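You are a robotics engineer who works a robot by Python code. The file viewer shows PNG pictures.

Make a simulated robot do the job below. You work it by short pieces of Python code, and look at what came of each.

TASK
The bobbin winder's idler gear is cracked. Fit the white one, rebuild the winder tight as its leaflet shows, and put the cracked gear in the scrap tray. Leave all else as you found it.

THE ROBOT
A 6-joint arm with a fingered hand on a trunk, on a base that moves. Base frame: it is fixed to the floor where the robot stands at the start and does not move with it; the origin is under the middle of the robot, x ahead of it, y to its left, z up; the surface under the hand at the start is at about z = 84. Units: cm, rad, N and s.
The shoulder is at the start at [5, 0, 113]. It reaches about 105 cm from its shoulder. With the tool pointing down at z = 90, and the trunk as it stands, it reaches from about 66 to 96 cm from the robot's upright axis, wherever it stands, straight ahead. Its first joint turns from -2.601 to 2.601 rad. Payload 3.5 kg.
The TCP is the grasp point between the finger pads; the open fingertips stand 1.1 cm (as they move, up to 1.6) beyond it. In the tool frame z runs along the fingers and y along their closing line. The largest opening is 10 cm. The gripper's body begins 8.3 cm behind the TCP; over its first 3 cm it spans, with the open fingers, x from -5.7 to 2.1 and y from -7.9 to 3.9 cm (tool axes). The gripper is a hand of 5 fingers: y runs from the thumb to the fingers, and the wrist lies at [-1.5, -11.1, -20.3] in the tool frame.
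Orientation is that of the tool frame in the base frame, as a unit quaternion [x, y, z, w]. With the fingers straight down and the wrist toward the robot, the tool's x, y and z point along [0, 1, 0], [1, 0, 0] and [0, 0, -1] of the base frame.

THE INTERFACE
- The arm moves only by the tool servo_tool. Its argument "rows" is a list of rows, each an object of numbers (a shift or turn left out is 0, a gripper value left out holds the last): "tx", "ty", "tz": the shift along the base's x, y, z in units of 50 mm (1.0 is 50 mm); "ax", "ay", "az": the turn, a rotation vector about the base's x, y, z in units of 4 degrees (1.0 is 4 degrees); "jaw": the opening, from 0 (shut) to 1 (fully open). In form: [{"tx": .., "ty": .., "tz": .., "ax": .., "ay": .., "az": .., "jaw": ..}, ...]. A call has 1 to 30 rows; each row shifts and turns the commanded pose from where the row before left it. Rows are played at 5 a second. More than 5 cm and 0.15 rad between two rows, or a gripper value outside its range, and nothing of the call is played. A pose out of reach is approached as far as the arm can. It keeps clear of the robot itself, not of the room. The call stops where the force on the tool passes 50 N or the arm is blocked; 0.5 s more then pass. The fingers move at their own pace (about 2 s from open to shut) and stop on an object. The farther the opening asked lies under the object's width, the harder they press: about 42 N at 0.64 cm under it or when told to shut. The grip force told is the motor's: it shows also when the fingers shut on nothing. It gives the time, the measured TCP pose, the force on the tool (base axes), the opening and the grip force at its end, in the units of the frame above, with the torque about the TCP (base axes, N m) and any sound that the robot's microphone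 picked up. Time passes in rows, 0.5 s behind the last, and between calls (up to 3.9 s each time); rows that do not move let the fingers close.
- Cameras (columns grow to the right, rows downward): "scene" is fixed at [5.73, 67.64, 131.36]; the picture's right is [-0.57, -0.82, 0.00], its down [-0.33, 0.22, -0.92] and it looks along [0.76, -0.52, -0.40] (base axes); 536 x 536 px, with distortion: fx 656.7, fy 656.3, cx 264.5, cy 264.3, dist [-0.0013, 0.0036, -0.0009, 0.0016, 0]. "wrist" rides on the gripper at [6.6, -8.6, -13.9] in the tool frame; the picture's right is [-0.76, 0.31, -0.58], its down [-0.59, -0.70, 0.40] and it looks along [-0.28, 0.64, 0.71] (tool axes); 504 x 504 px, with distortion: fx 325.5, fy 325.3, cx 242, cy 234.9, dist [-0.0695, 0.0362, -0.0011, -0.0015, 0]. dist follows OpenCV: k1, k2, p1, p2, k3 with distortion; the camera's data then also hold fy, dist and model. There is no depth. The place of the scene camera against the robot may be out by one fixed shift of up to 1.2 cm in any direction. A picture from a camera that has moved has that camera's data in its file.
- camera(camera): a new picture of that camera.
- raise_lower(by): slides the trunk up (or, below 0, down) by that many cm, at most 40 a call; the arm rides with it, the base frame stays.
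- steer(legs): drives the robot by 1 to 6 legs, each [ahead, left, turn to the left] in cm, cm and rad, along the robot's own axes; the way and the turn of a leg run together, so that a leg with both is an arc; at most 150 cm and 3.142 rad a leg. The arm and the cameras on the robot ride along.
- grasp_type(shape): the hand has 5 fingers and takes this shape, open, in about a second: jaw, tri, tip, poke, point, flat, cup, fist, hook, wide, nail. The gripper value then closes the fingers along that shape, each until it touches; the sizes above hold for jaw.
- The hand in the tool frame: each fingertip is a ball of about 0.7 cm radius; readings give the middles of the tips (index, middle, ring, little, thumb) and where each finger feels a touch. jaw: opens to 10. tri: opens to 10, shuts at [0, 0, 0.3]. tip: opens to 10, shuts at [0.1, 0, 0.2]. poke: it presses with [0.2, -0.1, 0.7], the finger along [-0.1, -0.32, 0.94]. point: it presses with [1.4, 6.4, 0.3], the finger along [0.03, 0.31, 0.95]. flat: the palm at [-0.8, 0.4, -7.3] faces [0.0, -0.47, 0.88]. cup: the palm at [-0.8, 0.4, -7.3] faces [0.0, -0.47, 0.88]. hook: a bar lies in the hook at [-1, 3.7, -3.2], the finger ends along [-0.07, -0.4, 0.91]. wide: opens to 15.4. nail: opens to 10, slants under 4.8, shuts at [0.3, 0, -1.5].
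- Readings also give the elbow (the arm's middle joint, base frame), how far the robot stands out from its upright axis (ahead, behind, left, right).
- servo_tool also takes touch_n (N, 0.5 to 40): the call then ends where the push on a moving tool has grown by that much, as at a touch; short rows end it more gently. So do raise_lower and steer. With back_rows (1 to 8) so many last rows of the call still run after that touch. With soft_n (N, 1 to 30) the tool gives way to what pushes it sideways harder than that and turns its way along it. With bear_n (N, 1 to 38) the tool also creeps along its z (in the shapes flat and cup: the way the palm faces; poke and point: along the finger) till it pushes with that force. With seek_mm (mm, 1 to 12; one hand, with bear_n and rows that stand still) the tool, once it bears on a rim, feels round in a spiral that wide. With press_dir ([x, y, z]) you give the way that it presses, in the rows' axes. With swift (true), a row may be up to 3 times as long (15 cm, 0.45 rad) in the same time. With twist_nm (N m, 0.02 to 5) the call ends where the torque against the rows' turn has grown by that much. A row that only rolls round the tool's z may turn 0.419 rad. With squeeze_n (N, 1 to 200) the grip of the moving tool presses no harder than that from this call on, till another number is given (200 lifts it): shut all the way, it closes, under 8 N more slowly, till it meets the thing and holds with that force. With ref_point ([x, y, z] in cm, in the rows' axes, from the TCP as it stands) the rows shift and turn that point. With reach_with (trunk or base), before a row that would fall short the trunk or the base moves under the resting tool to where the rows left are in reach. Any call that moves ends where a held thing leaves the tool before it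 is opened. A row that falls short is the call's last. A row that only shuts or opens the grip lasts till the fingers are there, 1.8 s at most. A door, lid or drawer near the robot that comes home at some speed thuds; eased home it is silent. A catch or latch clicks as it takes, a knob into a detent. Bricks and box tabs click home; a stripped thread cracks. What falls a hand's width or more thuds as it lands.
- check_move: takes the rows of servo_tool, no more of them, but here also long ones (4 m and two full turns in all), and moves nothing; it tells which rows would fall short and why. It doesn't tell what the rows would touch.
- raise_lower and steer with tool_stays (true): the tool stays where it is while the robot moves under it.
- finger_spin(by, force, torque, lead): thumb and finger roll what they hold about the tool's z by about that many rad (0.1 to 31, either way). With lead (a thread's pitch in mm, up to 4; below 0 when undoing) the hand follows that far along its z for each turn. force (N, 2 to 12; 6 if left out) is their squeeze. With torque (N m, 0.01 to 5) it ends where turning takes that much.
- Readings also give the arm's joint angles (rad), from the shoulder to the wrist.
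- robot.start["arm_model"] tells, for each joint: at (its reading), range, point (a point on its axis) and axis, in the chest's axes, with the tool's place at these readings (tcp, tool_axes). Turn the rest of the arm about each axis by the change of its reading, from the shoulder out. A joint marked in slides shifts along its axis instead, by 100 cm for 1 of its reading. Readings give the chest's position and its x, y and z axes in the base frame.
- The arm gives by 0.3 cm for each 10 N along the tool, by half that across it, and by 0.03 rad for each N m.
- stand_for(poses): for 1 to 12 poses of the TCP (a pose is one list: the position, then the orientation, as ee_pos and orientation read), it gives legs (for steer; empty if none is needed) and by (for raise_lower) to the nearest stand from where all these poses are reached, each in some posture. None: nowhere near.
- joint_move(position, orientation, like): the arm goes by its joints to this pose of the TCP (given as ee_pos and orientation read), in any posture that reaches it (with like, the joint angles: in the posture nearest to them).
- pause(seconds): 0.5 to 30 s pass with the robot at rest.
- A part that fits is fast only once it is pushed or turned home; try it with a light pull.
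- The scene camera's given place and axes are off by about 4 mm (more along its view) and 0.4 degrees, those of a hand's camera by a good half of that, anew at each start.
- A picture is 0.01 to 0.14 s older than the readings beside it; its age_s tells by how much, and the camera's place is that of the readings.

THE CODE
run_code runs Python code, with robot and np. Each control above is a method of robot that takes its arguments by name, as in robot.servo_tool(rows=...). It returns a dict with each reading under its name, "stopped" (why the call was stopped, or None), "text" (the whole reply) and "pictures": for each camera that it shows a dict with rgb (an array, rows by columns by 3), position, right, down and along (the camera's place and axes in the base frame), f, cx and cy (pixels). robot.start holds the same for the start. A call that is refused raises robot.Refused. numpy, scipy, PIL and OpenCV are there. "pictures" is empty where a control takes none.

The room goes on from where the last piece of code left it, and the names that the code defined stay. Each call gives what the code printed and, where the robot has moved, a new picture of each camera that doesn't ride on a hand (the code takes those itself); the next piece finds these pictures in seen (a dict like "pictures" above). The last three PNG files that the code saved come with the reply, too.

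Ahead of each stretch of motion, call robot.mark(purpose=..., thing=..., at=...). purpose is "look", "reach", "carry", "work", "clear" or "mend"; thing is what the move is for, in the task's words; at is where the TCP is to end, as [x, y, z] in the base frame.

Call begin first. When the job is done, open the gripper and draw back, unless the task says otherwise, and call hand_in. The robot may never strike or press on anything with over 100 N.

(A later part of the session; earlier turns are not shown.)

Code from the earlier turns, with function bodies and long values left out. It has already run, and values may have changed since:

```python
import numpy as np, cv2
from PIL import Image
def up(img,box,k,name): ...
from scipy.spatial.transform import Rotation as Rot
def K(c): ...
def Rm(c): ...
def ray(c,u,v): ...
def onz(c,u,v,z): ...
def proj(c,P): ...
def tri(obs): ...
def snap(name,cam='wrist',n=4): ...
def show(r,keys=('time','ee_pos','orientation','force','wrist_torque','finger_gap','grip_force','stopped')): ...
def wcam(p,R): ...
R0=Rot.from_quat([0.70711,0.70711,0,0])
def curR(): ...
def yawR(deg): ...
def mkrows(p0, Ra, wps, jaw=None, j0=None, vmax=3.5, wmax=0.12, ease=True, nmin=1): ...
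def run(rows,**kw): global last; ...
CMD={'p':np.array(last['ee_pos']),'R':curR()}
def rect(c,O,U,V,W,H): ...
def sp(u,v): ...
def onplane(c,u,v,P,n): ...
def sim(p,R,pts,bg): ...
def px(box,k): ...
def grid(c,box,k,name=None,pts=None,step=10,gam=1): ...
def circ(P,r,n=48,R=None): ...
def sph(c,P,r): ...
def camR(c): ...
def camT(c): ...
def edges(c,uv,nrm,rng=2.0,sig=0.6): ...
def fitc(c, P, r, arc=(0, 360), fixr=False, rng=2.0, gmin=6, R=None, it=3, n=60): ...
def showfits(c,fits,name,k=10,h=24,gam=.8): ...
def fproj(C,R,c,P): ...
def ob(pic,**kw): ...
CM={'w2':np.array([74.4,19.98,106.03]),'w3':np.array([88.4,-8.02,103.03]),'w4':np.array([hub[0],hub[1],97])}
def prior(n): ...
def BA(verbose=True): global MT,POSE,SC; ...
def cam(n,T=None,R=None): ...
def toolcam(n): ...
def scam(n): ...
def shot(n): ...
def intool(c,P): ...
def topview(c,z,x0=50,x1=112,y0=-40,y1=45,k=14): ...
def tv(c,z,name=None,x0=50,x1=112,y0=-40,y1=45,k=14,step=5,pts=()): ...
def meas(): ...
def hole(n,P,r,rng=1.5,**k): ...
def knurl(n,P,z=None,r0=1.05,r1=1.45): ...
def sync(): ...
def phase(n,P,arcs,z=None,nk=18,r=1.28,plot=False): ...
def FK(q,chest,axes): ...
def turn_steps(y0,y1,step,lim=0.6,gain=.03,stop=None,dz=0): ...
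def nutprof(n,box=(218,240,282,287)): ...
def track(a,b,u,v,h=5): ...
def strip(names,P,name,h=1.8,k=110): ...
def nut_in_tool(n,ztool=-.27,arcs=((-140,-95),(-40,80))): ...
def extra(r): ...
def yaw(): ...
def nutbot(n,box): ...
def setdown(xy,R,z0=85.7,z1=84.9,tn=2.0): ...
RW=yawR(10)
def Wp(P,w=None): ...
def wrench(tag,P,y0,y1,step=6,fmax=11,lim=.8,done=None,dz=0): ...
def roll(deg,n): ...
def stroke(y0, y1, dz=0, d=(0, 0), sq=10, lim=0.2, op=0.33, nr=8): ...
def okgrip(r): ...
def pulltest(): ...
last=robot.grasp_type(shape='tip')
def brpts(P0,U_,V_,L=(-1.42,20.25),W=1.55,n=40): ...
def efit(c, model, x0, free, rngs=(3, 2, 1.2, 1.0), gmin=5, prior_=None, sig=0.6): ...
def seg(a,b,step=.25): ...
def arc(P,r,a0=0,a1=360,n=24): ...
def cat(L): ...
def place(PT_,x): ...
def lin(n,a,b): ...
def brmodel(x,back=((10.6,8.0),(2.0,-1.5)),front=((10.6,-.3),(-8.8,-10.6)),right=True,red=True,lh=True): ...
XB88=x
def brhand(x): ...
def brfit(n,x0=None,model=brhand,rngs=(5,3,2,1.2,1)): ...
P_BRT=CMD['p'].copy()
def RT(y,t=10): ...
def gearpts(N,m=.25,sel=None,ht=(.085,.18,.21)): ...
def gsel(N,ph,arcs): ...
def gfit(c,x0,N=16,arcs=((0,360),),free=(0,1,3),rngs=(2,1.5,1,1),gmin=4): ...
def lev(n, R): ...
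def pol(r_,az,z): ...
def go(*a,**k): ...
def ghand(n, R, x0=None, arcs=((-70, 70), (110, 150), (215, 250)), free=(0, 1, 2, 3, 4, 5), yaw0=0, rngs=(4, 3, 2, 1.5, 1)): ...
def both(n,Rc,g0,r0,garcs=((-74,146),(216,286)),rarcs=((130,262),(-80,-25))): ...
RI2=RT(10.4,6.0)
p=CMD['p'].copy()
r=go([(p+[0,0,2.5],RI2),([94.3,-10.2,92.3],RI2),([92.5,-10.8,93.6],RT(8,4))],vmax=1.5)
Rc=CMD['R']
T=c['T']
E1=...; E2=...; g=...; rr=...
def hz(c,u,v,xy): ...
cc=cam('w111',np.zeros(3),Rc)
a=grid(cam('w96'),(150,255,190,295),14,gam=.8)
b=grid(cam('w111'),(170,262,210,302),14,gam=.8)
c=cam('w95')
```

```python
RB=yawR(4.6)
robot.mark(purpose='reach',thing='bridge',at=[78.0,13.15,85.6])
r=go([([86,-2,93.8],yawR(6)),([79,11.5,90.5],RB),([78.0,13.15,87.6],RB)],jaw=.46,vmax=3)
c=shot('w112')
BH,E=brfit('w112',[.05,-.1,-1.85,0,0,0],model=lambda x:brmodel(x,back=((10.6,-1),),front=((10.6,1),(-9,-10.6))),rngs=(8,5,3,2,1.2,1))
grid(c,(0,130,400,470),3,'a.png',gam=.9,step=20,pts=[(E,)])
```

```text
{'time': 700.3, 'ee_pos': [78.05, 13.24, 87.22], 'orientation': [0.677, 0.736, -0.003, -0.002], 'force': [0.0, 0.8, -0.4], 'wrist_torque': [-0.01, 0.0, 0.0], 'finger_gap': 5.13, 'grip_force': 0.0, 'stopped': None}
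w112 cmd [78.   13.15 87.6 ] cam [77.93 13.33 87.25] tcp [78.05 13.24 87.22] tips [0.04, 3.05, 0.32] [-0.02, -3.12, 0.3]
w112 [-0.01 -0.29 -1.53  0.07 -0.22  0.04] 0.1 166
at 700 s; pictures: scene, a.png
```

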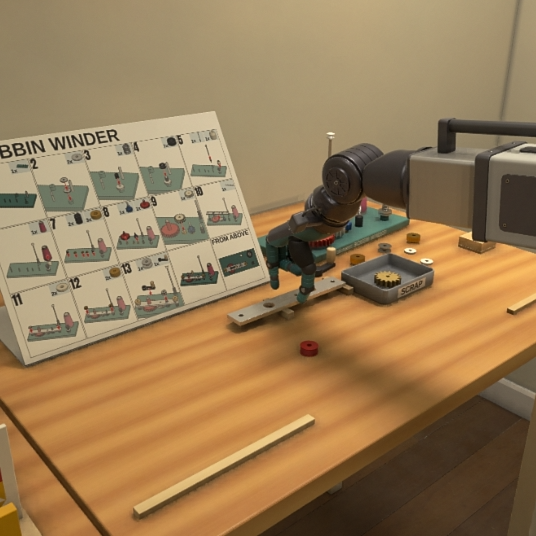

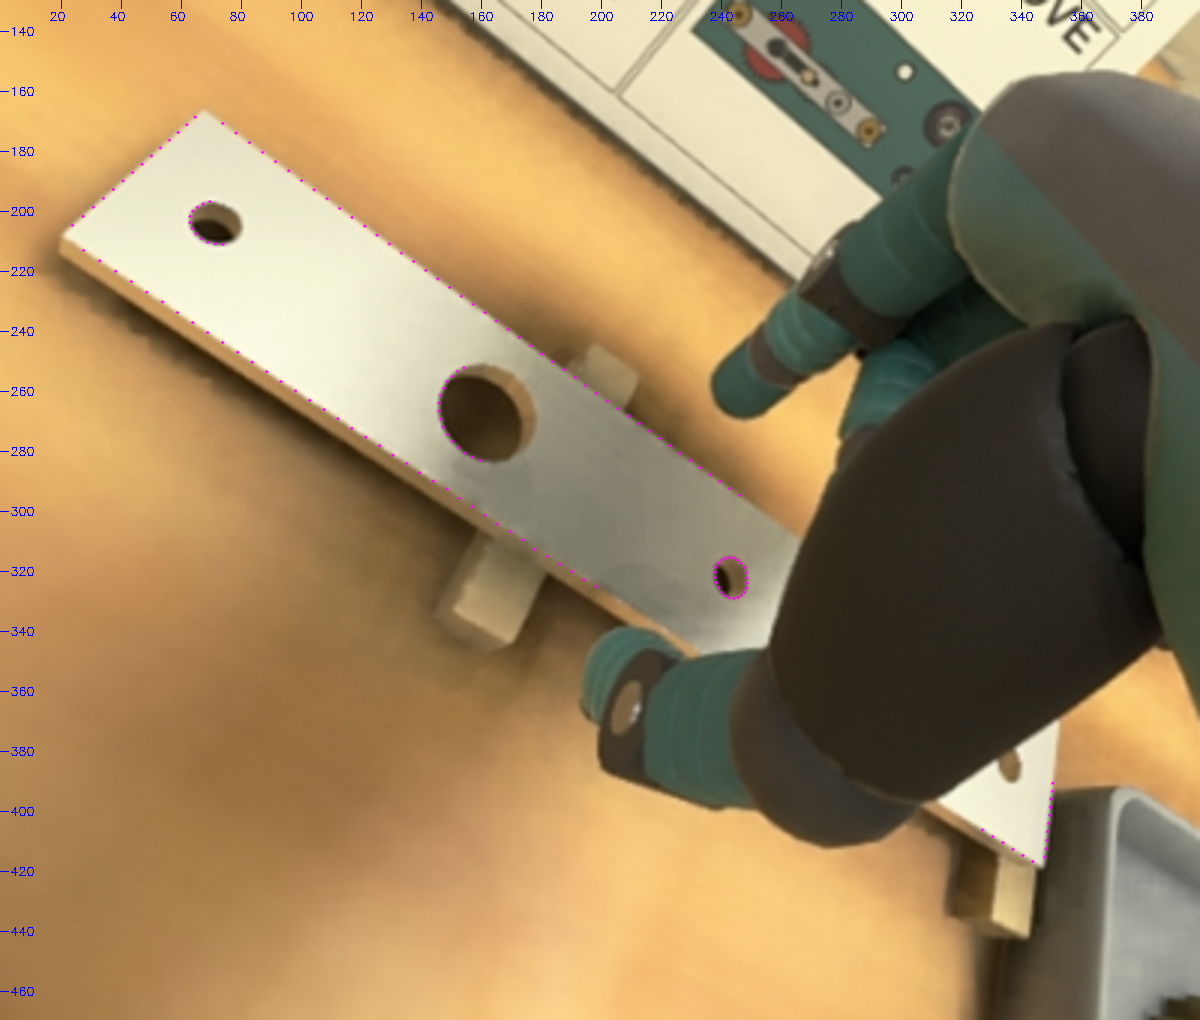

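```python
p=CMD['p']+[-.05,-.17,-1.62]
r=go([(p,RB)],vmax=.45,touch_n=2.5)
if not r['stopped']:
    r=run([{'jaw':0.0},{},{},{}],squeeze_n=13);show(r);print(r['fingertips'],r.get('touch'),r.get('mean force'))
    c=shot('w113');BH,E=brfit('w113',[.06,-.12,.1,0,0,0])
    robot.mark(purpose='carry',thing='bridge',at=[94.45,-8.35,88.3])
    r=go([(CMD['p']+[0,0,3],RB)],vmax=.8)
    c=shot('w114');BH,E=brfit('w114');grid(c,(0,130,400,470),3,'a.png',gam=.9,step=20,pts=[(E,)])
```

```text
{'time': 701.8, 'ee_pos': [78.12, 13.14, 85.89], 'orientation': [0.677, 0.736, -0.003, -0.002], 'force': [-0.1, -0.5, -0.1], 'wrist_torque': [0.0, -0.02, 0.01], 'finger_gap': 5.13, 'grip_force': 0.1, 'stopped': None}
{'time': 704.5, 'ee_pos': [78.1, 13.14, 85.89], 'orientation': [0.677, 0.736, -0.003, -0.002], 'force': [-0.1, 0.0, -0.1], 'wrist_torque': [0.05, 0.04, 0.04], 'finger_gap': 2.98, 'grip_force': 13.3, 'stopped': None}
[[-0.02, 2.56, 0.36], [-0.84, -1.6, -4.8], [-2.34, -2.0, -5.39], [-3.15, -1.78, -6.16], [0.02, -1.57, 0.21]] [[-0.04, 2.14, 0.38], None, None, None, [-0.02, -1.13, 0.21]] [-0.09, 0.02, 0.07]
w113 cmd [77.95 12.98 85.98] cam [78.19 13.11 85.88] tcp [78.1  13.14 85.89] tips [-0.02, 2.56, 0.36] [0.02, -1.57, 0.21]
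w113 [ 0.46 -0.12 -0.06  0.13 -4.97 -0.02] 0.38 75
{'time': 705.9, 'ee_pos': [78.18, 13.02, 88.97], 'orientation': [0.677, 0.736, -0.003, -0.002], 'force': [0.0, -0.3, -0.7], 'wrist_torque': [0.02, 0.03, 0.01], 'finger_gap': 2.98, 'grip_force': 13.4, 'stopped': None}
touch: [[0.0, 2.16, 0.4], -, -, -, [-0.01, -1.11, 0.22]]
w114 cmd [77.95 12.98 88.98] cam [78.14 12.98 88.99] tcp [78.18 13.02 88.97] tips [-0.02, 2.56, 0.36] [0.02, -1.57, 0.21]
w114 [ 0.51 -0.11 -0.06  0.09 -9.69  0.64] 0.32 82
at 706 s; pictures: scene, a.png
```

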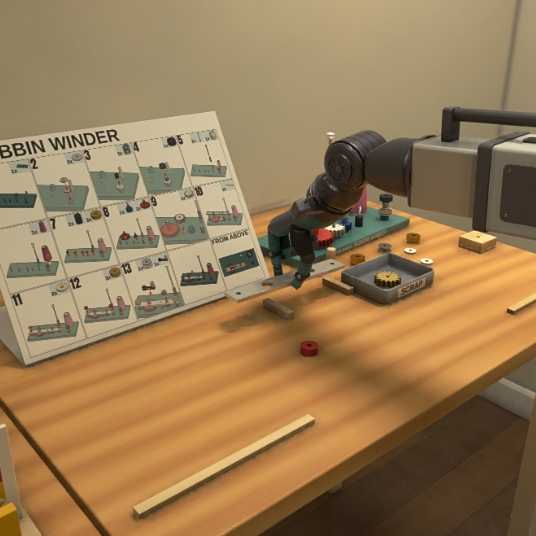

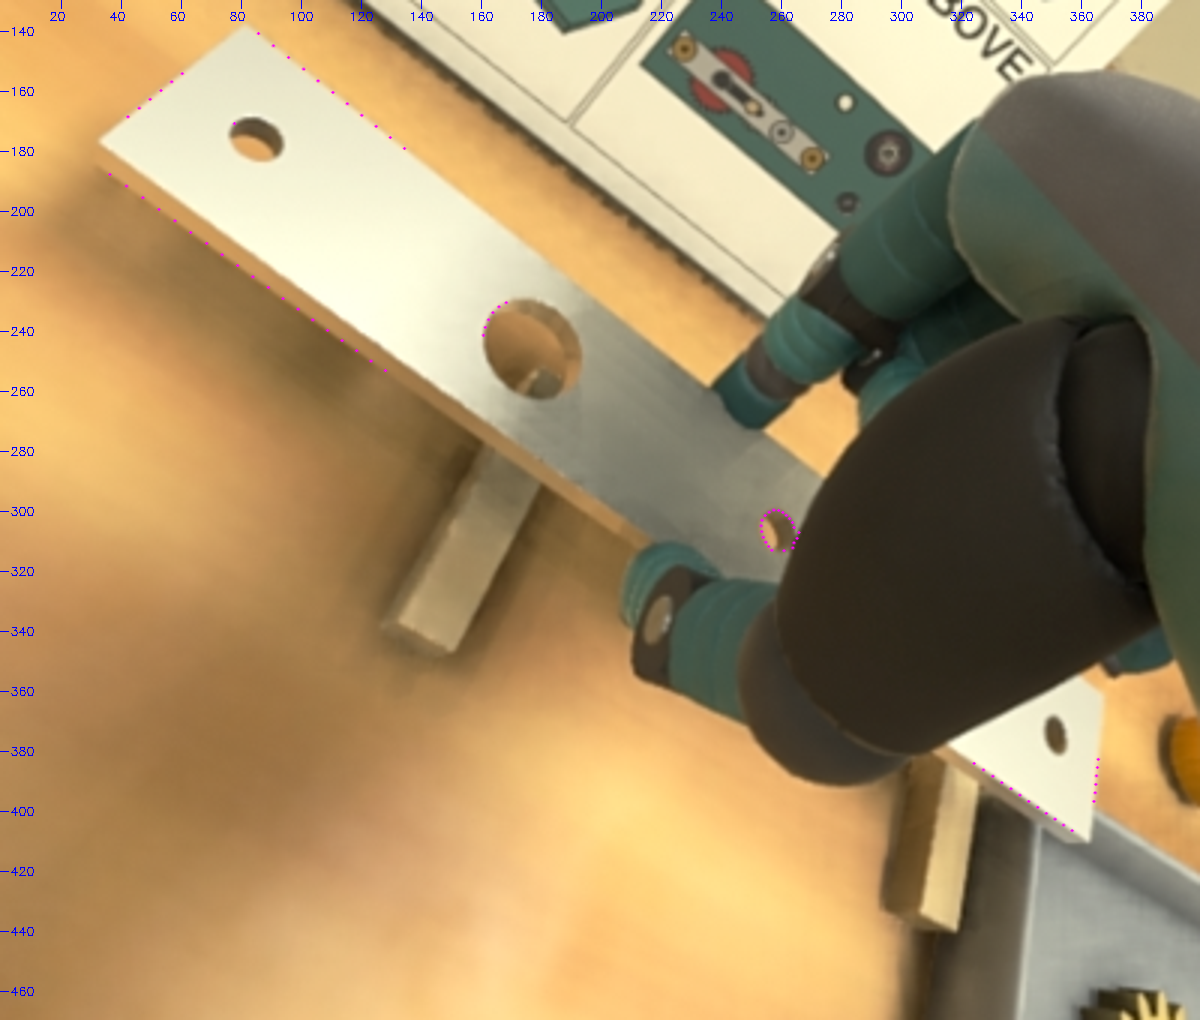

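```python
B3,E=brfit('w113',[.53,-.12,-.12,0.1,0,0],rngs=(3,2,1.2,1,1))
BH,E=brfit('w114',[.55,-.12,-.12,0.1,0,.5],rngs=(3,2,1.2,1,1));grid(cam('w114'),(0,130,400,470),3,'a.png',gam=.9,step=20,pts=[(E,)])
# reference: bridge and red gear together while the bridge sat on its pins
for n,dz in [('w89',0),('w90',1.5),('w91',3),('w92',5.2)]:
    cc=cam(n,np.zeros(3),RW)
    rr,E2,e2,m2=gfit(cc,[-.72+.08,3.9,-.55-dz,-5,0,0,.97],28,((130,250),) ,free=(0,1,2,3),rngs=(5,4,3,2,1.5,1))
    b,_=brfit(n,[.07,-.23,.16,.1,1,1.5 if dz else 0])
    print('   red',np.round(rr,2),e2,m2)
```

```text
w113 [ 0.56 -0.12 -0.07 -0.82 -0.22  0.1 ] 0.1 137
w114 [ 0.58 -0.12 -0.11 -0.79 -0.6   0.76] 0.1 137
w89 [ 0.07 -0.22  0.18  0.32  0.83  0.14] 0.09 128
   red [-0.71  3.86 -0.45 -4.83  0.    0.    0.97] 0.19950439453623633 71
w90 [ 0.07 -0.24  0.16  0.18  1.04  2.05] 0.09 128
   red [-0.67  3.85 -1.97 -4.82  0.    0.    0.97] 0.1913571677697442 72
w91 [ 0.08 -0.23  0.15  0.01  1.01  1.12] 0.09 131
   red [-0.58  3.86 -3.61 -5.06  0.    0.    0.97] 0.19122273780340127 72
w92 [ 0.08 -0.24  0.14  0.14  1.09  1.87] 0.1 128
   red [-0.69  3.96 -5.69 -4.85  0.    0.    0.97] 0.19583689313841507 72
at 706 s; pictures: a.png
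```

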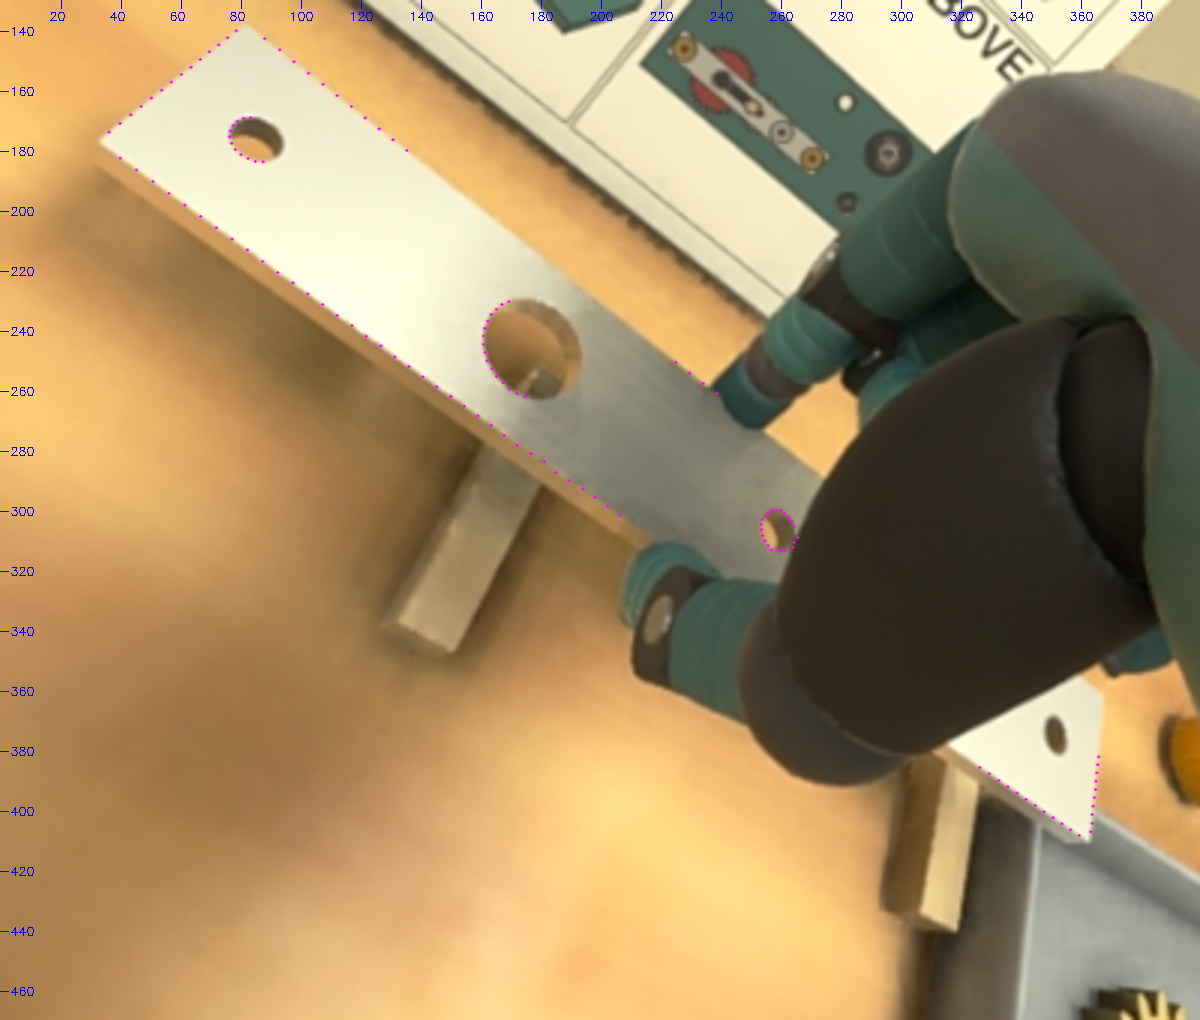

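```python
a=grid(cam('w89'),(65,150,110,195),11);b=grid(cam('w89'),(345,355,390,400),11)
a2=grid(cam('w88'),(48,175,93,220),11);b2=grid(cam('w88'),(312,360,357,405),11)
Image.fromarray(np.vstack([np.hstack([a,b]),np.hstack([a2,b2])])).save('a.png')
cc=cam('w92',np.zeros(3),R0)
tv(cc,-5.2-2.35,'b.png',x0=-10,x1=16,y0=-24,y1=16,k=28,step=2)
grid(cam('w92'),(0,0,504,504),2,'c.png',step=50)
```

```text
at 706 s; pictures: a.png, b.png, c.png
```

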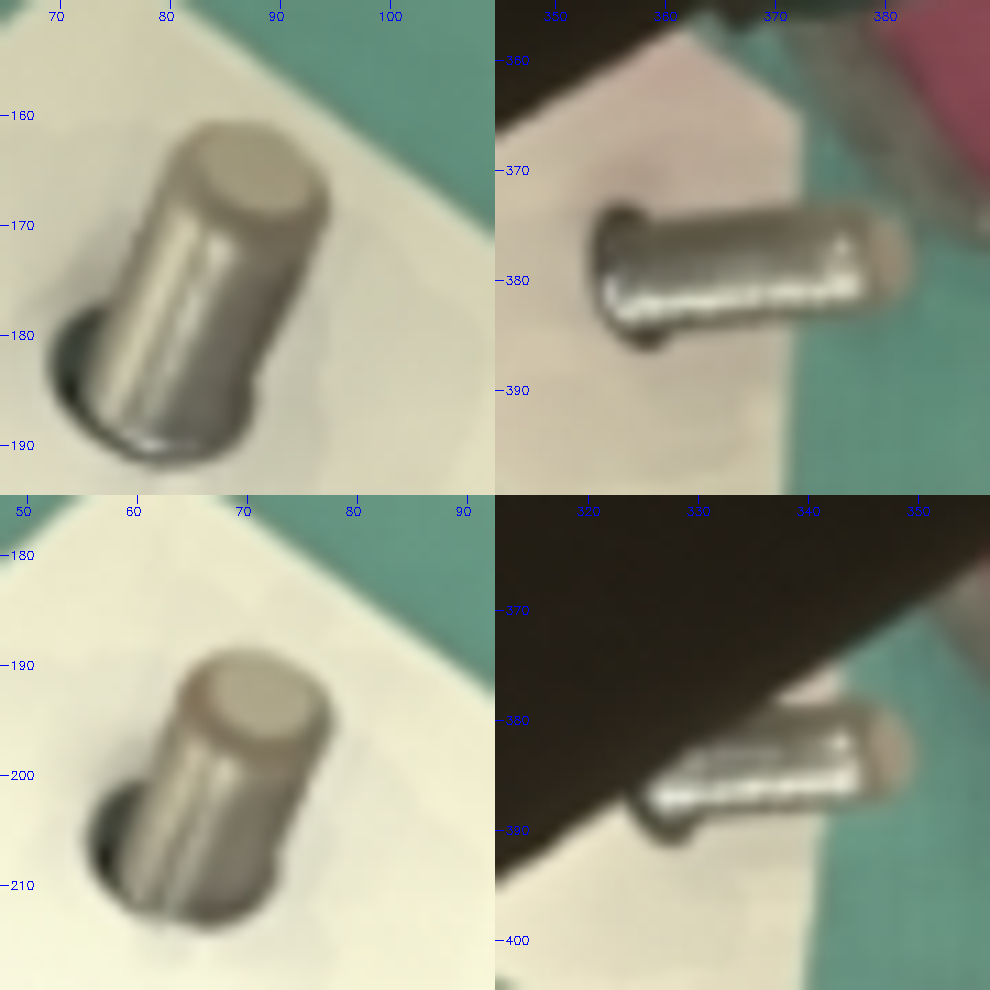

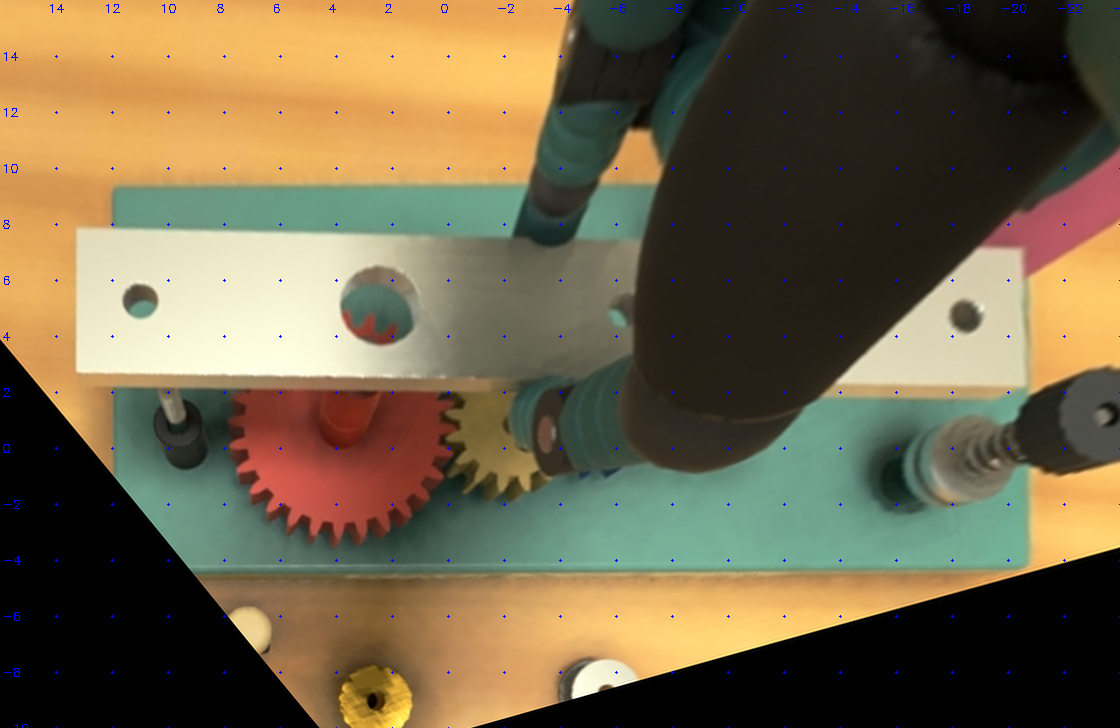

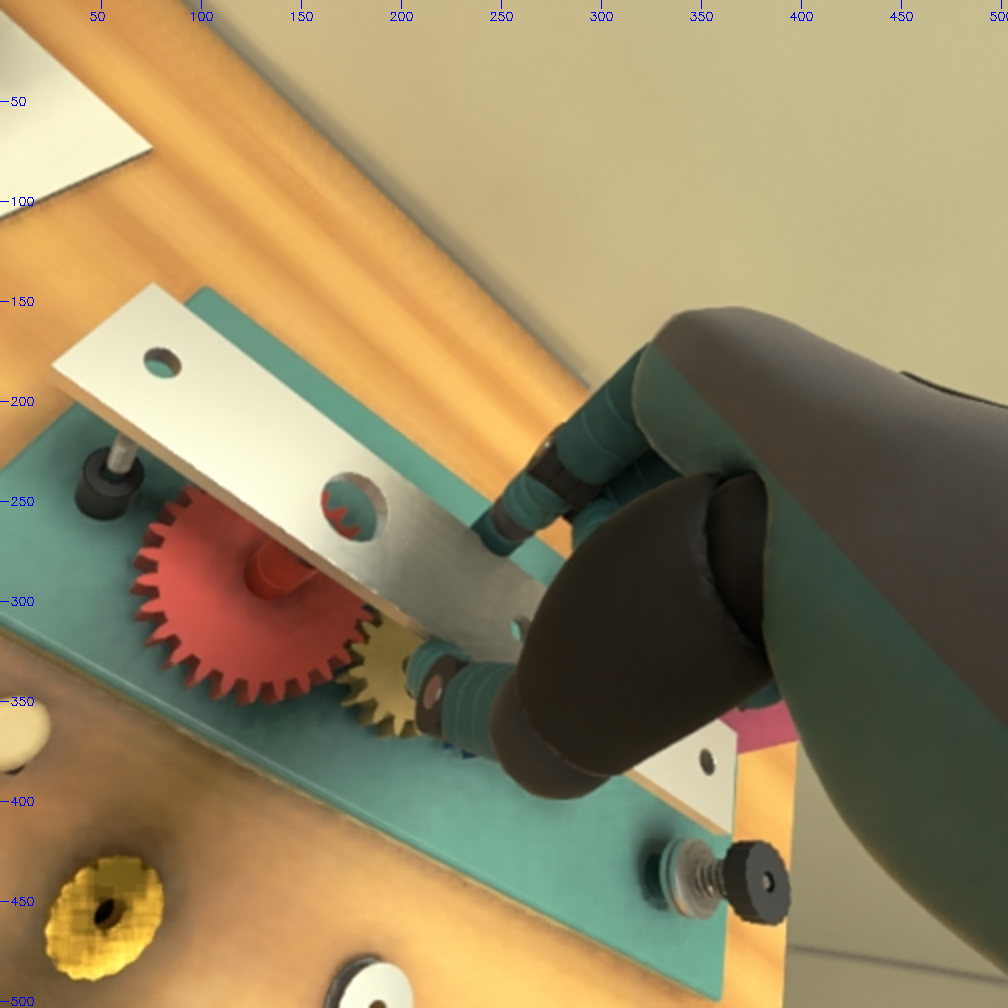

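```python
RG28=gearpts(28,sel=gsel(28,-15,((120,240),)))
def wmodel(x,hid=False):
    xb,xf,yl,yr,zb,rx,ry,rz,rph=x[6:15]
    L=[lin(40,[xb,11.3,zb],[xb,-1,zb]),lin(50,[xf,6,zb],[xf,-19.5,zb]),lin(8,[8.2,yl,zb],[9.1,yl,zb]),lin(10,[.0,yl,zb],[1.6,yl,zb]),lin(10,[-4,yr,zb],[-2,yr,zb])]
    R=Rot.from_euler('z',rph,degrees=True);L.append((R.apply(RG28[0]*.97)+[rx,ry,rz],R.apply(RG28[1])))
    return place(cat(L),x)
XW=np.array([.07,-.30,.18,.32,0,0, 9.4,-4.5,12.25,-20.4,-2.53,-.07,4.23,-.63,-15.1])
cc=cam('w89',np.zeros(3),R0)
x,E,e,m=efit(cc,wmodel,XW,[6,7,8,11,12,13,14],rngs=(5,3,2,1.2,1),gmin=3);print(np.round(x,2),e,m);XW=x
grid(cc,(0,0,504,504),2,'a.png',step=50,pts=[(E,)])
def wfit(n,x0,free=(0,1,2,3,4,5,14),rngs=(5,3,2,1.2,1),R=None):
    cc=cam(n,np.zeros(3),R0 if R is None else R);y=XW.copy();y[:6]=x0
    x,E,e,m=efit(cc,wmodel,y,list(free),rngs=rngs,gmin=3);print(n,'winder',np.round(x[:6],2),np.round(x[[9,14]],2),round(e,2),m);return x,E
for n,dz in [('w89',0),('w90',1.5),('w91',3.1),('w92',5.2)]:
    x,E=wfit(n,[.07,-.3,.18-dz,.2,0,0],free=(0,1,2,3,4,5,9,14))
XW[9]=x[9]
grid(cam('w92'),(0,0,504,504),2,'b.png',step=50,pts=[(E,)])
```

```text
[  0.07  -0.3    0.18   0.32   0.     0.     9.3   -4.65  12.19 -20.4   -2.53  -0.08   4.23  -0.62 -15.11] 0.1245199871819832 168
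w89 winder [ 0.07 -0.3   0.17  0.32 -0.01  0.08] [-20.74 -15.12] 0.1 175
w90 winder [ 0.15 -0.33 -1.41  0.37 -0.2   0.11] [-20.82 -15.1 ] 0.11 175
w91 winder [ 0.22 -0.32 -3.01  0.45 -0.45  0.21] [-20.91 -15.29] 0.1 185
w92 winder [ 0.18 -0.22 -5.21  0.44 -0.5   0.21] [-20.91 -15.11] 0.1 189
at 706 s; pictures: a.png, b.png
```

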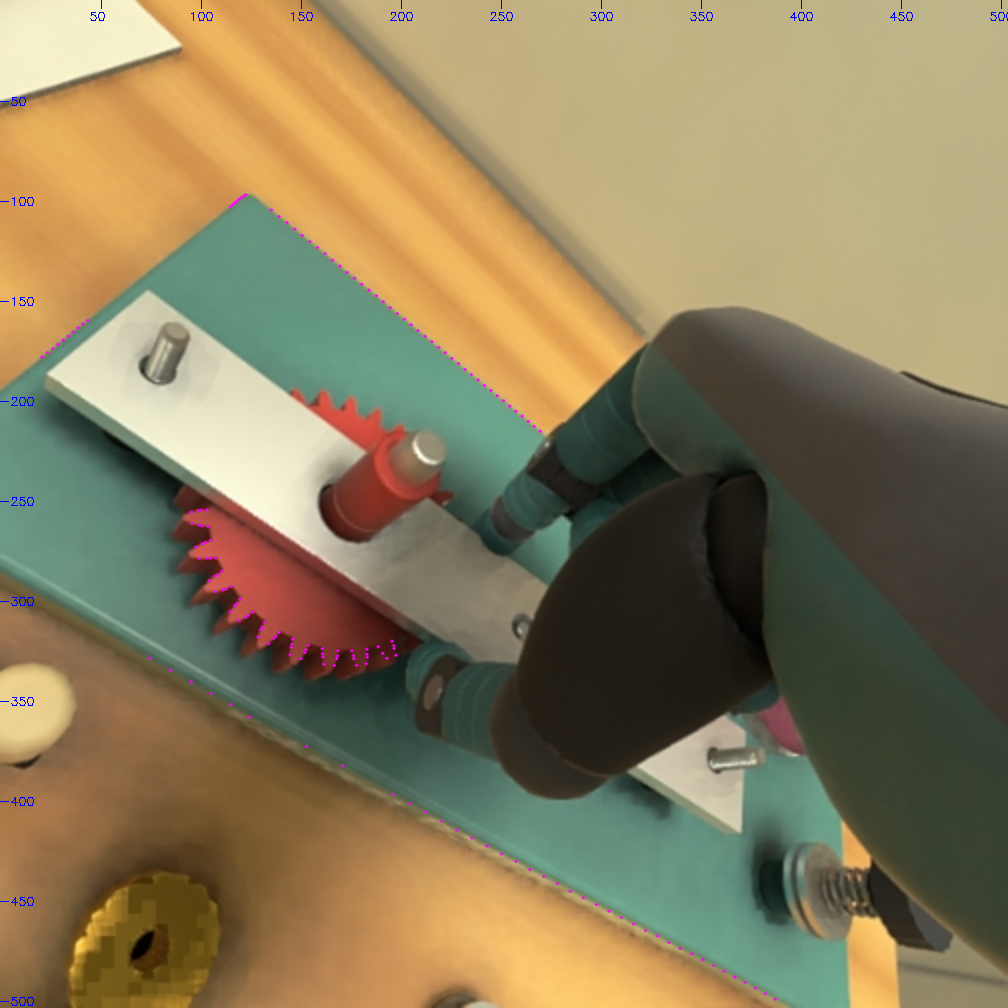

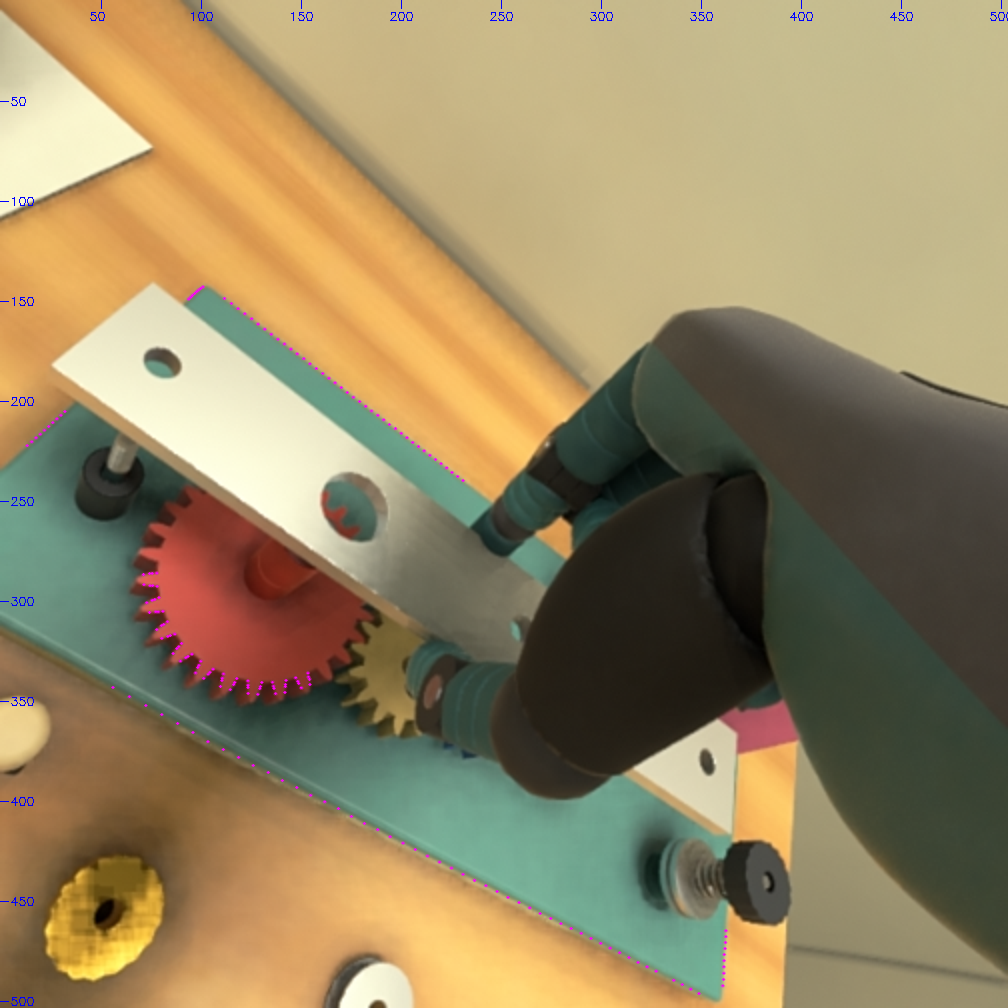

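```python
RB2=yawR(11.1)
r=go([([80,9,92.5],yawR(6)),([86.5,-3,94],yawR(9)),([93.2,-8.2,94],RB2),([93.95,-8.55,93.3],RB2)],vmax=2.2)
snap('w115',n=8);CM['w115']=CMD['p'].copy();c=cam('w115');print(c['T'],r['fingertips'])
BH,E1=brfit('w115',rngs=(3,2,1.2,1,1))
XWc,E2=wfit('w115',[.58,-.12,88.39-c['T'][2],-.8,0,0],rngs=(6,4,3,2,1.2,1))
print('diff winder-bridge',np.round(XWc[:6]-BH,2))
grid(c,(0,100,420,504),2,'a.png',step=50,pts=[(E1,),(E2,(0,0,255))])
```

```text
{'time': 710.1, 'ee_pos': [93.96, -8.39, 93.27], 'orientation': [0.638, 0.77, -0.004, -0.002], 'force': [0.7, -0.1, -0.5], 'wrist_torque': [0.01, -0.01, 0.03], 'finger_gap': 2.98, 'grip_force': 13.0, 'stopped': None}
touch: [[-0.08, 2.17, 0.33], -, -, -, [-0.14, -1.02, 0.26]]
[93.96 -8.39 93.26] [[-0.02, 2.56, 0.36], [-0.77, -1.62, -4.93], [-2.29, -1.92, -5.52], [-3.2, -1.81, -6.32], [-0.1, -1.51, 0.16]]
w115 [ 0.51 -0.19 -0.07  0.21 -2.44  0.79] 0.21 90
w115 winder [ 0.66 -0.36 -4.96 -0.45 -0.78  0.35] [-20.91 -14.07] 0.1 189
diff winder-bridge [ 0.16 -0.16 -4.89 -0.65  1.66 -0.44]
at 710 s; pictures: scene, a.png
```

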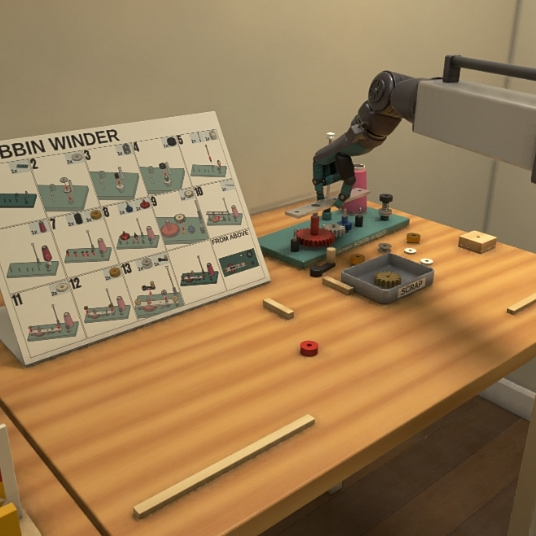

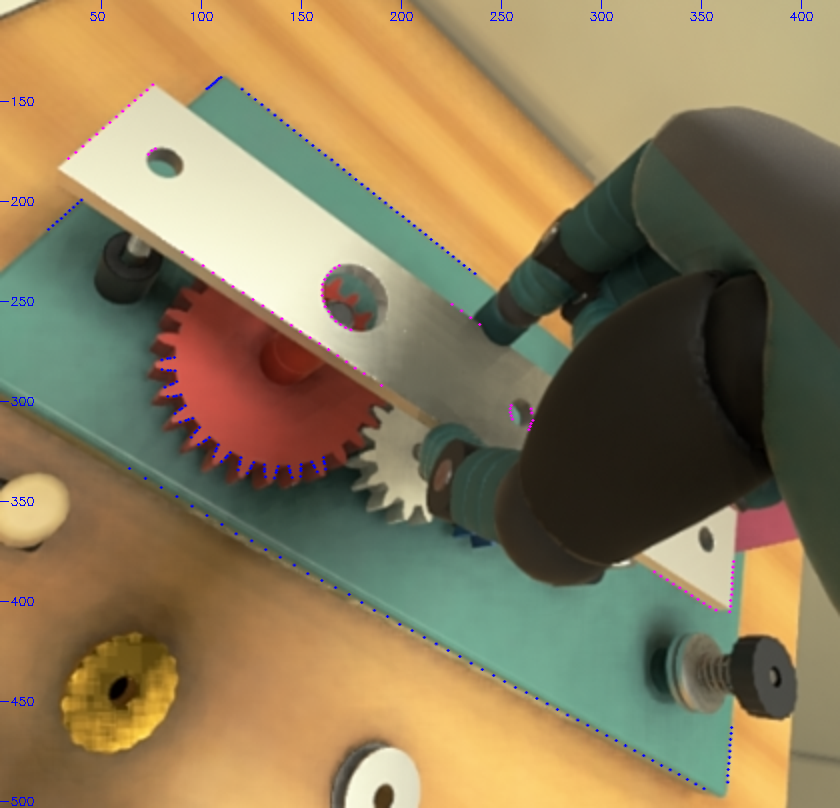

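```python
def brbest(n,x0,yaws=(-1.2,-.4,.4,1.2,2)):
    best=None;cc=cam(n,np.zeros(3),R0)
    for yw in yaws:
        y=XB88.copy();y[:6]=x0;y[3]=yw;y[4]=0
        x,E,e,m=efit(cc,brhand,y,[0,1,2,3,5],rngs=(3,2,1.5));x,E,e,m=efit(cc,brhand,x,[0,1,2,3,4,5],rngs=(1.5,1,1))
        if best is None or (m,-e)>(best[3],-best[2]): best=(x,E,e,m)
    print(n,'bridge',np.round(best[0][:6],2),round(best[2],2),best[3]);return best[0][:6],best[1]
BH,E1=brbest('w115',BH)
print('diff winder-bridge',np.round(XWc[:6]-BH,2))
grid(c,(0,100,420,504),2,'a.png',step=50,pts=[(E1,),(E2,(0,0,255))])
```

```text
w115 bridge [ 0.6  -0.19 -0.1   1.34 -0.3   0.8 ] 0.09 136
diff winder-bridge [ 0.06 -0.17 -4.86 -1.79 -0.48 -0.46]
at 710 s; pictures: a.png
```

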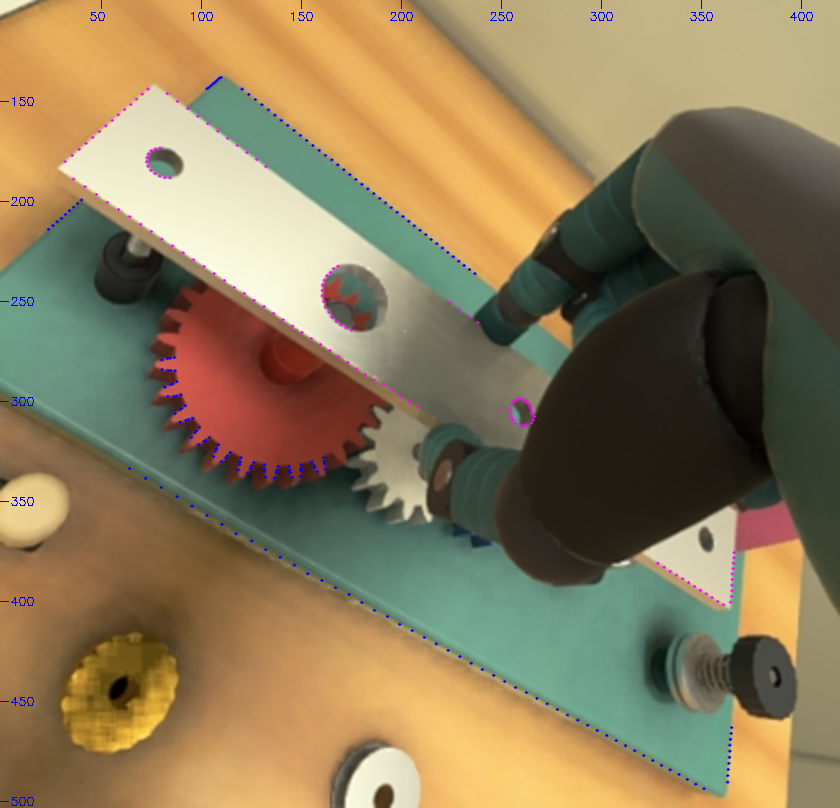

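```python
def bmeas(n,dz=0,name='a.png'):
    global BH,XWc
    snap(n,n=6);CM[n]=CMD['p'].copy();c=cam(n);print(c['T'],last['fingertips'][0],last['fingertips'][4])
    BH,E1=brbest(n,BH)
    XWc,E2=wfit(n,np.r_[BH[0],BH[1],88.39-c['T'][2],BH[3]*.5,0,0],rngs=(7,5,3,2,1.2,1))
    d=XWc[:6]-BH;print('diff winder-bridge',np.round(d,2))
    grid(c,(0,120,400,440),3,name,step=20,pts=[(E1,),(E2,(0,0,255))]);return d
def bstep(dx,dy,dyaw,dz,vmax=.3,tn=3,first=.25):
    y0=np.degrees((CMD['R']*R0.inv()).as_rotvec()[2]);Rz0=Rot.from_euler('z',y0,degrees=True);Rz1=Rot.from_euler('z',y0+dyaw,degrees=True)
    b=np.r_[BH[:2],0];p=CMD['p']+Rz0.apply(b+[dx,dy,0])-Rz1.apply(b);R=yawR(y0+dyaw)
    return go([(p+[0,0,dz*first],R),(p+[0,0,dz],R)],vmax=vmax,wmax=.02,ease=False,touch_n=tn)
r=bstep(.02,-.17,-1.5,-1.1)
d=bmeas('w116')
```

```text
{'time': 711.5, 'ee_pos': [94.1, -8.55, 92.26], 'orientation': [0.647, 0.762, -0.005, -0.002], 'force': [0.2, 0.6, -0.9], 'wrist_torque': [-0.01, 0.01, 0.01], 'finger_gap': 2.98, 'grip_force': 13.0, 'stopped': None}
touch: [[0.03, 2.2, 0.36], -, -, -, [-0.05, -1.03, 0.16]]
[94.07 -8.62 92.21] [-0.02, 2.56, 0.36] [0.01, -1.6, 0.15]
w116 bridge [ 0.59 -0.12 -0.1  -0.71 -0.46  1.03] 0.09 133
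w116 winder [ 0.53 -0.04 -3.93  0.85 -0.74  0.37] [-20.91 -14.03] 0.1 189
diff winder-bridge [-0.06  0.08 -3.83  1.56 -0.28 -0.66]
at 712 s; pictures: scene, a.png
```

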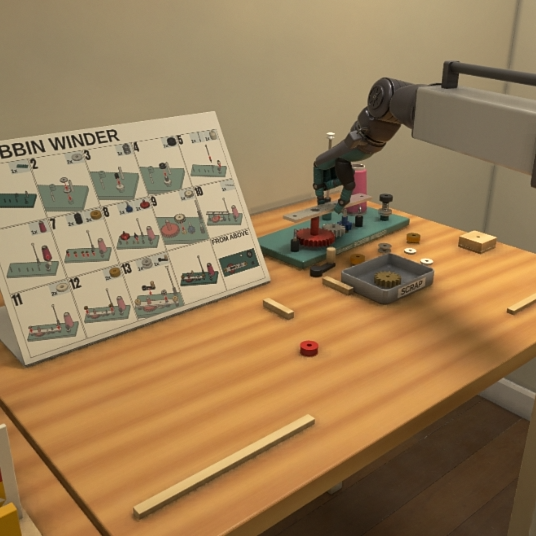

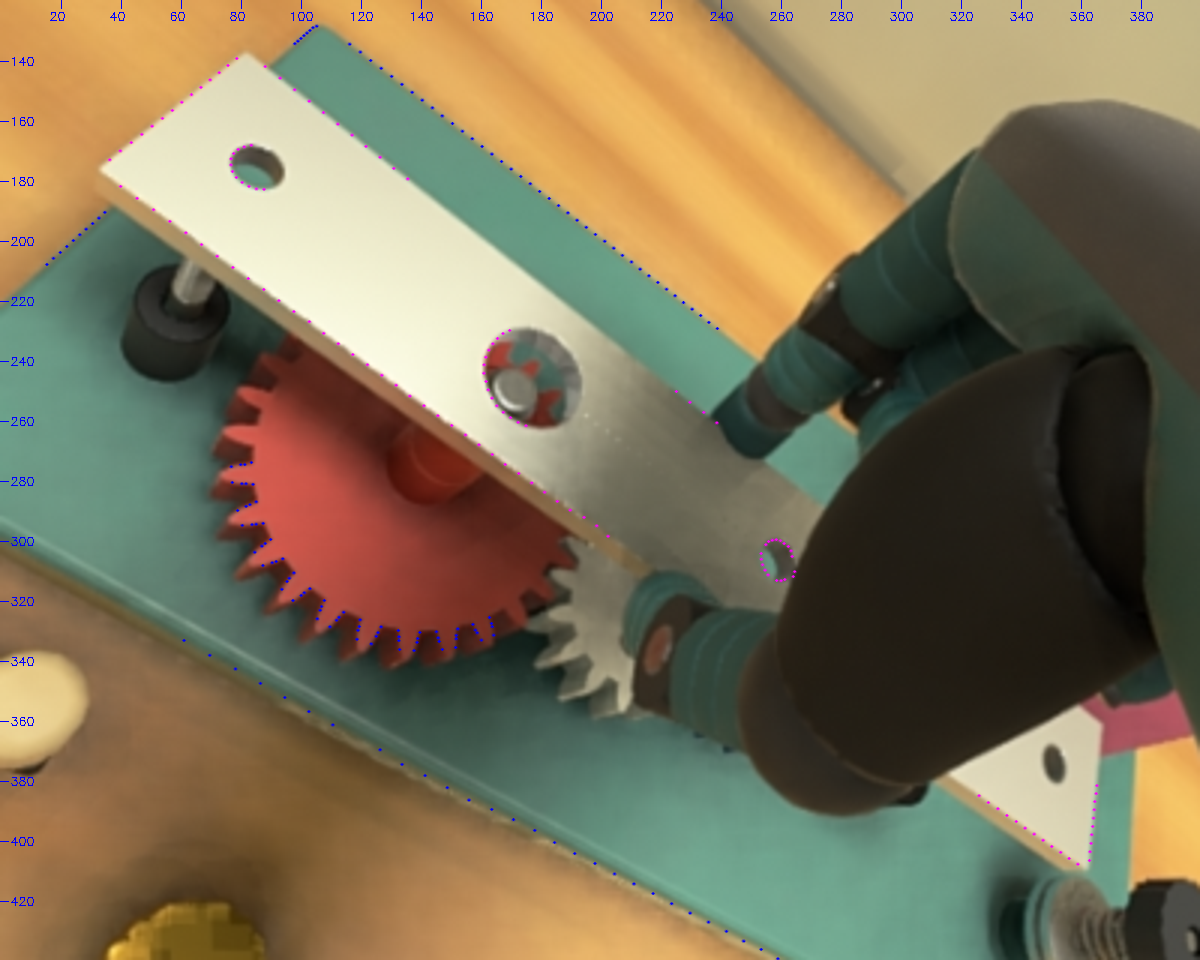

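```python
r=bstep(-.06,.06,1.15,-1.05,vmax=.2)
d=bmeas('w117')
```

```text
{'time': 713.0, 'ee_pos': [94.09, -8.61, 91.21], 'orientation': [0.638, 0.77, -0.004, -0.003], 'force': [0.2, -0.5, -0.5], 'wrist_torque': [0.02, -0.03, 0.02], 'finger_gap': 2.98, 'grip_force': 13.6, 'stopped': None}
touch: [[0.0, 2.12, 0.47], -, -, -, [-0.04, -1.05, 0.15]]
[94.04 -8.6  91.13] [-0.02, 2.56, 0.36] [0.01, -1.6, 0.15]
w117 bridge [ 0.59 -0.2  -0.24 -0.09  1.85 -0.85] 0.25 36
w117 winder [ 0.5  -0.17 -2.86 -0.35 -0.71  0.06] [-20.91 -14.11] 0.1 188
diff winder-bridge [-0.09  0.02 -2.62 -0.26 -2.57  0.91]
at 713 s; pictures: scene, a.png
```

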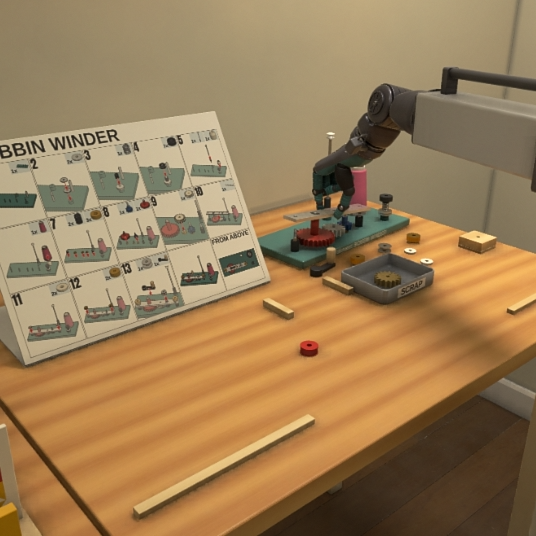

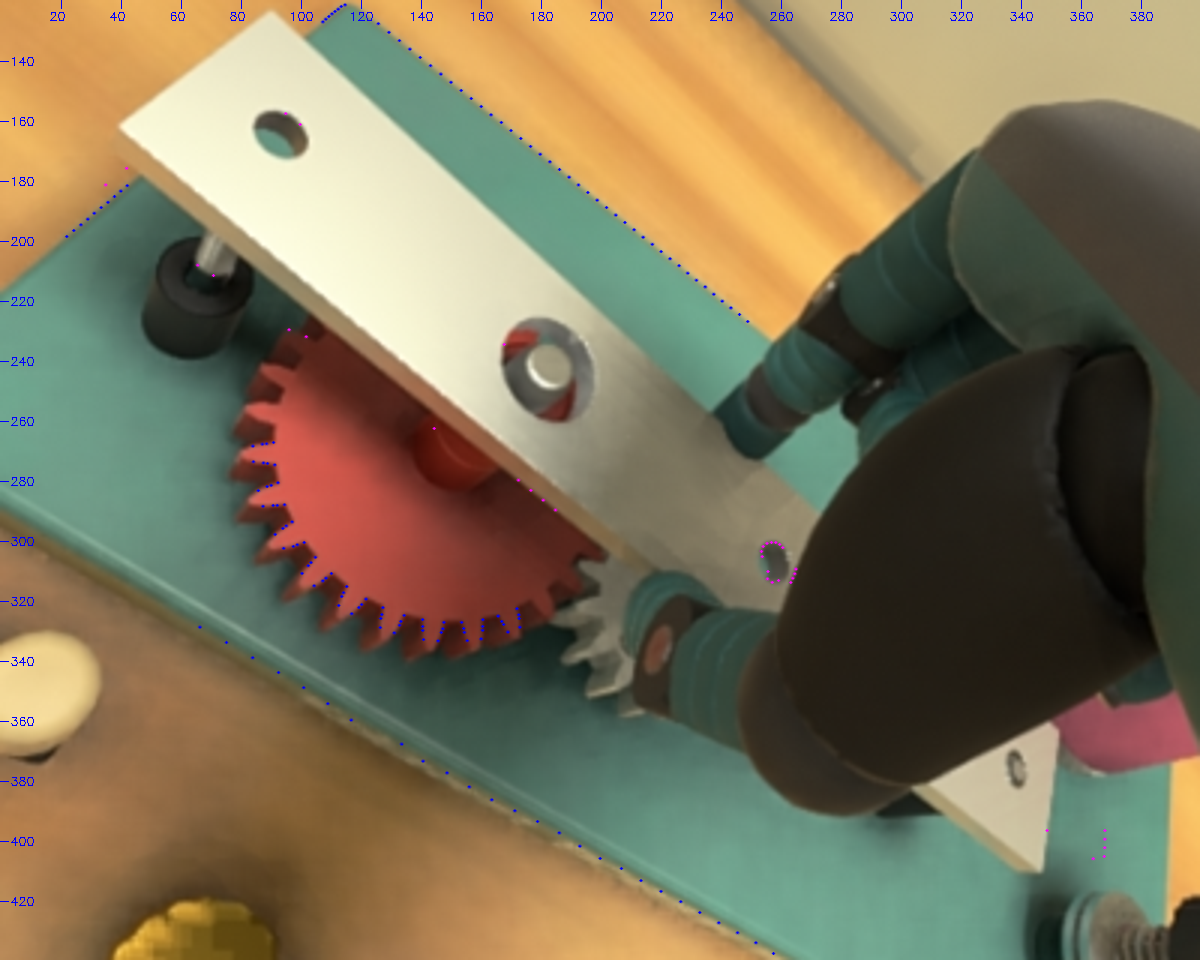

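```python
def brbest(n,x0,yaws=(-1.2,0,1.2),tilts=None):
    best=None;cc=cam(n,np.zeros(3),R0)
    for tl in (tilts if tilts is not None else [x0[5]]):
      for yw in yaws:
        y=XB88.copy();y[:6]=x0;y[3]=yw;y[4]=0;y[5]=tl
        x,E,e,m=efit(cc,brhand,y,[0,1,2,3,5],rngs=(3,2,1.5));x,E,e,m=efit(cc,brhand,x,[0,1,2,3,4,5],rngs=(1.5,1,1))
        if best is None or (m,-e)>(best[3],-best[2]): best=(x,E,e,m)
        if m>122: break
      if best[3]>122: break
    print(n,'bridge',np.round(best[0][:6],2),round(best[2],2),best[3]);return best[0][:6],best[1]
BH,E1=brbest('w117',[.59,-.12,-.1,-.7,0,7],tilts=(7,8,6,9,5))
def holes(b,w):
    out={}
    for nm,Y,zt in [('Lstud',9.55,1.8),('red',4.18,2.8),('idler',-1.46,0),('blue',-4.72,.6),('Rstud',-9.55,1.8)]:
        h=place((np.array([[0,Y,-.6]]),np.zeros((1,3))),b)[0][0];q=place((np.array([[0,Y,zt]]),np.zeros((1,3))),w)[0][0];out[nm]=np.round(q-h,2).tolist()
    return out
print('pin top minus hole bottom',holes(BH,XWc))
c=cam('w117');grid(c,(150,210,215,275),14,'a.png',gam=.8);grid(c,(305,345,365,405),14,'b.png',gam=.8)
snap('s82','scene',n=8);grid(scam('s82'),(275,185,375,255),10,'c.png',gam=.8)
```

```text
w117 bridge [ 0.59 -0.16 -0.1  -0.9  -0.34  7.03] 0.1 136
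pin top minus hole bottom {'Lstud': [-0.21, -0.02, -1.52], 'red': [-0.17, -0.06, 0.14], 'idler': [-0.08, -0.1, -1.98], 'blue': [-0.06, -0.13, -0.98], 'Rstud': [-0.03, -0.17, 0.8]}
at 713 s; pictures: a.png, b.png, c.png
```

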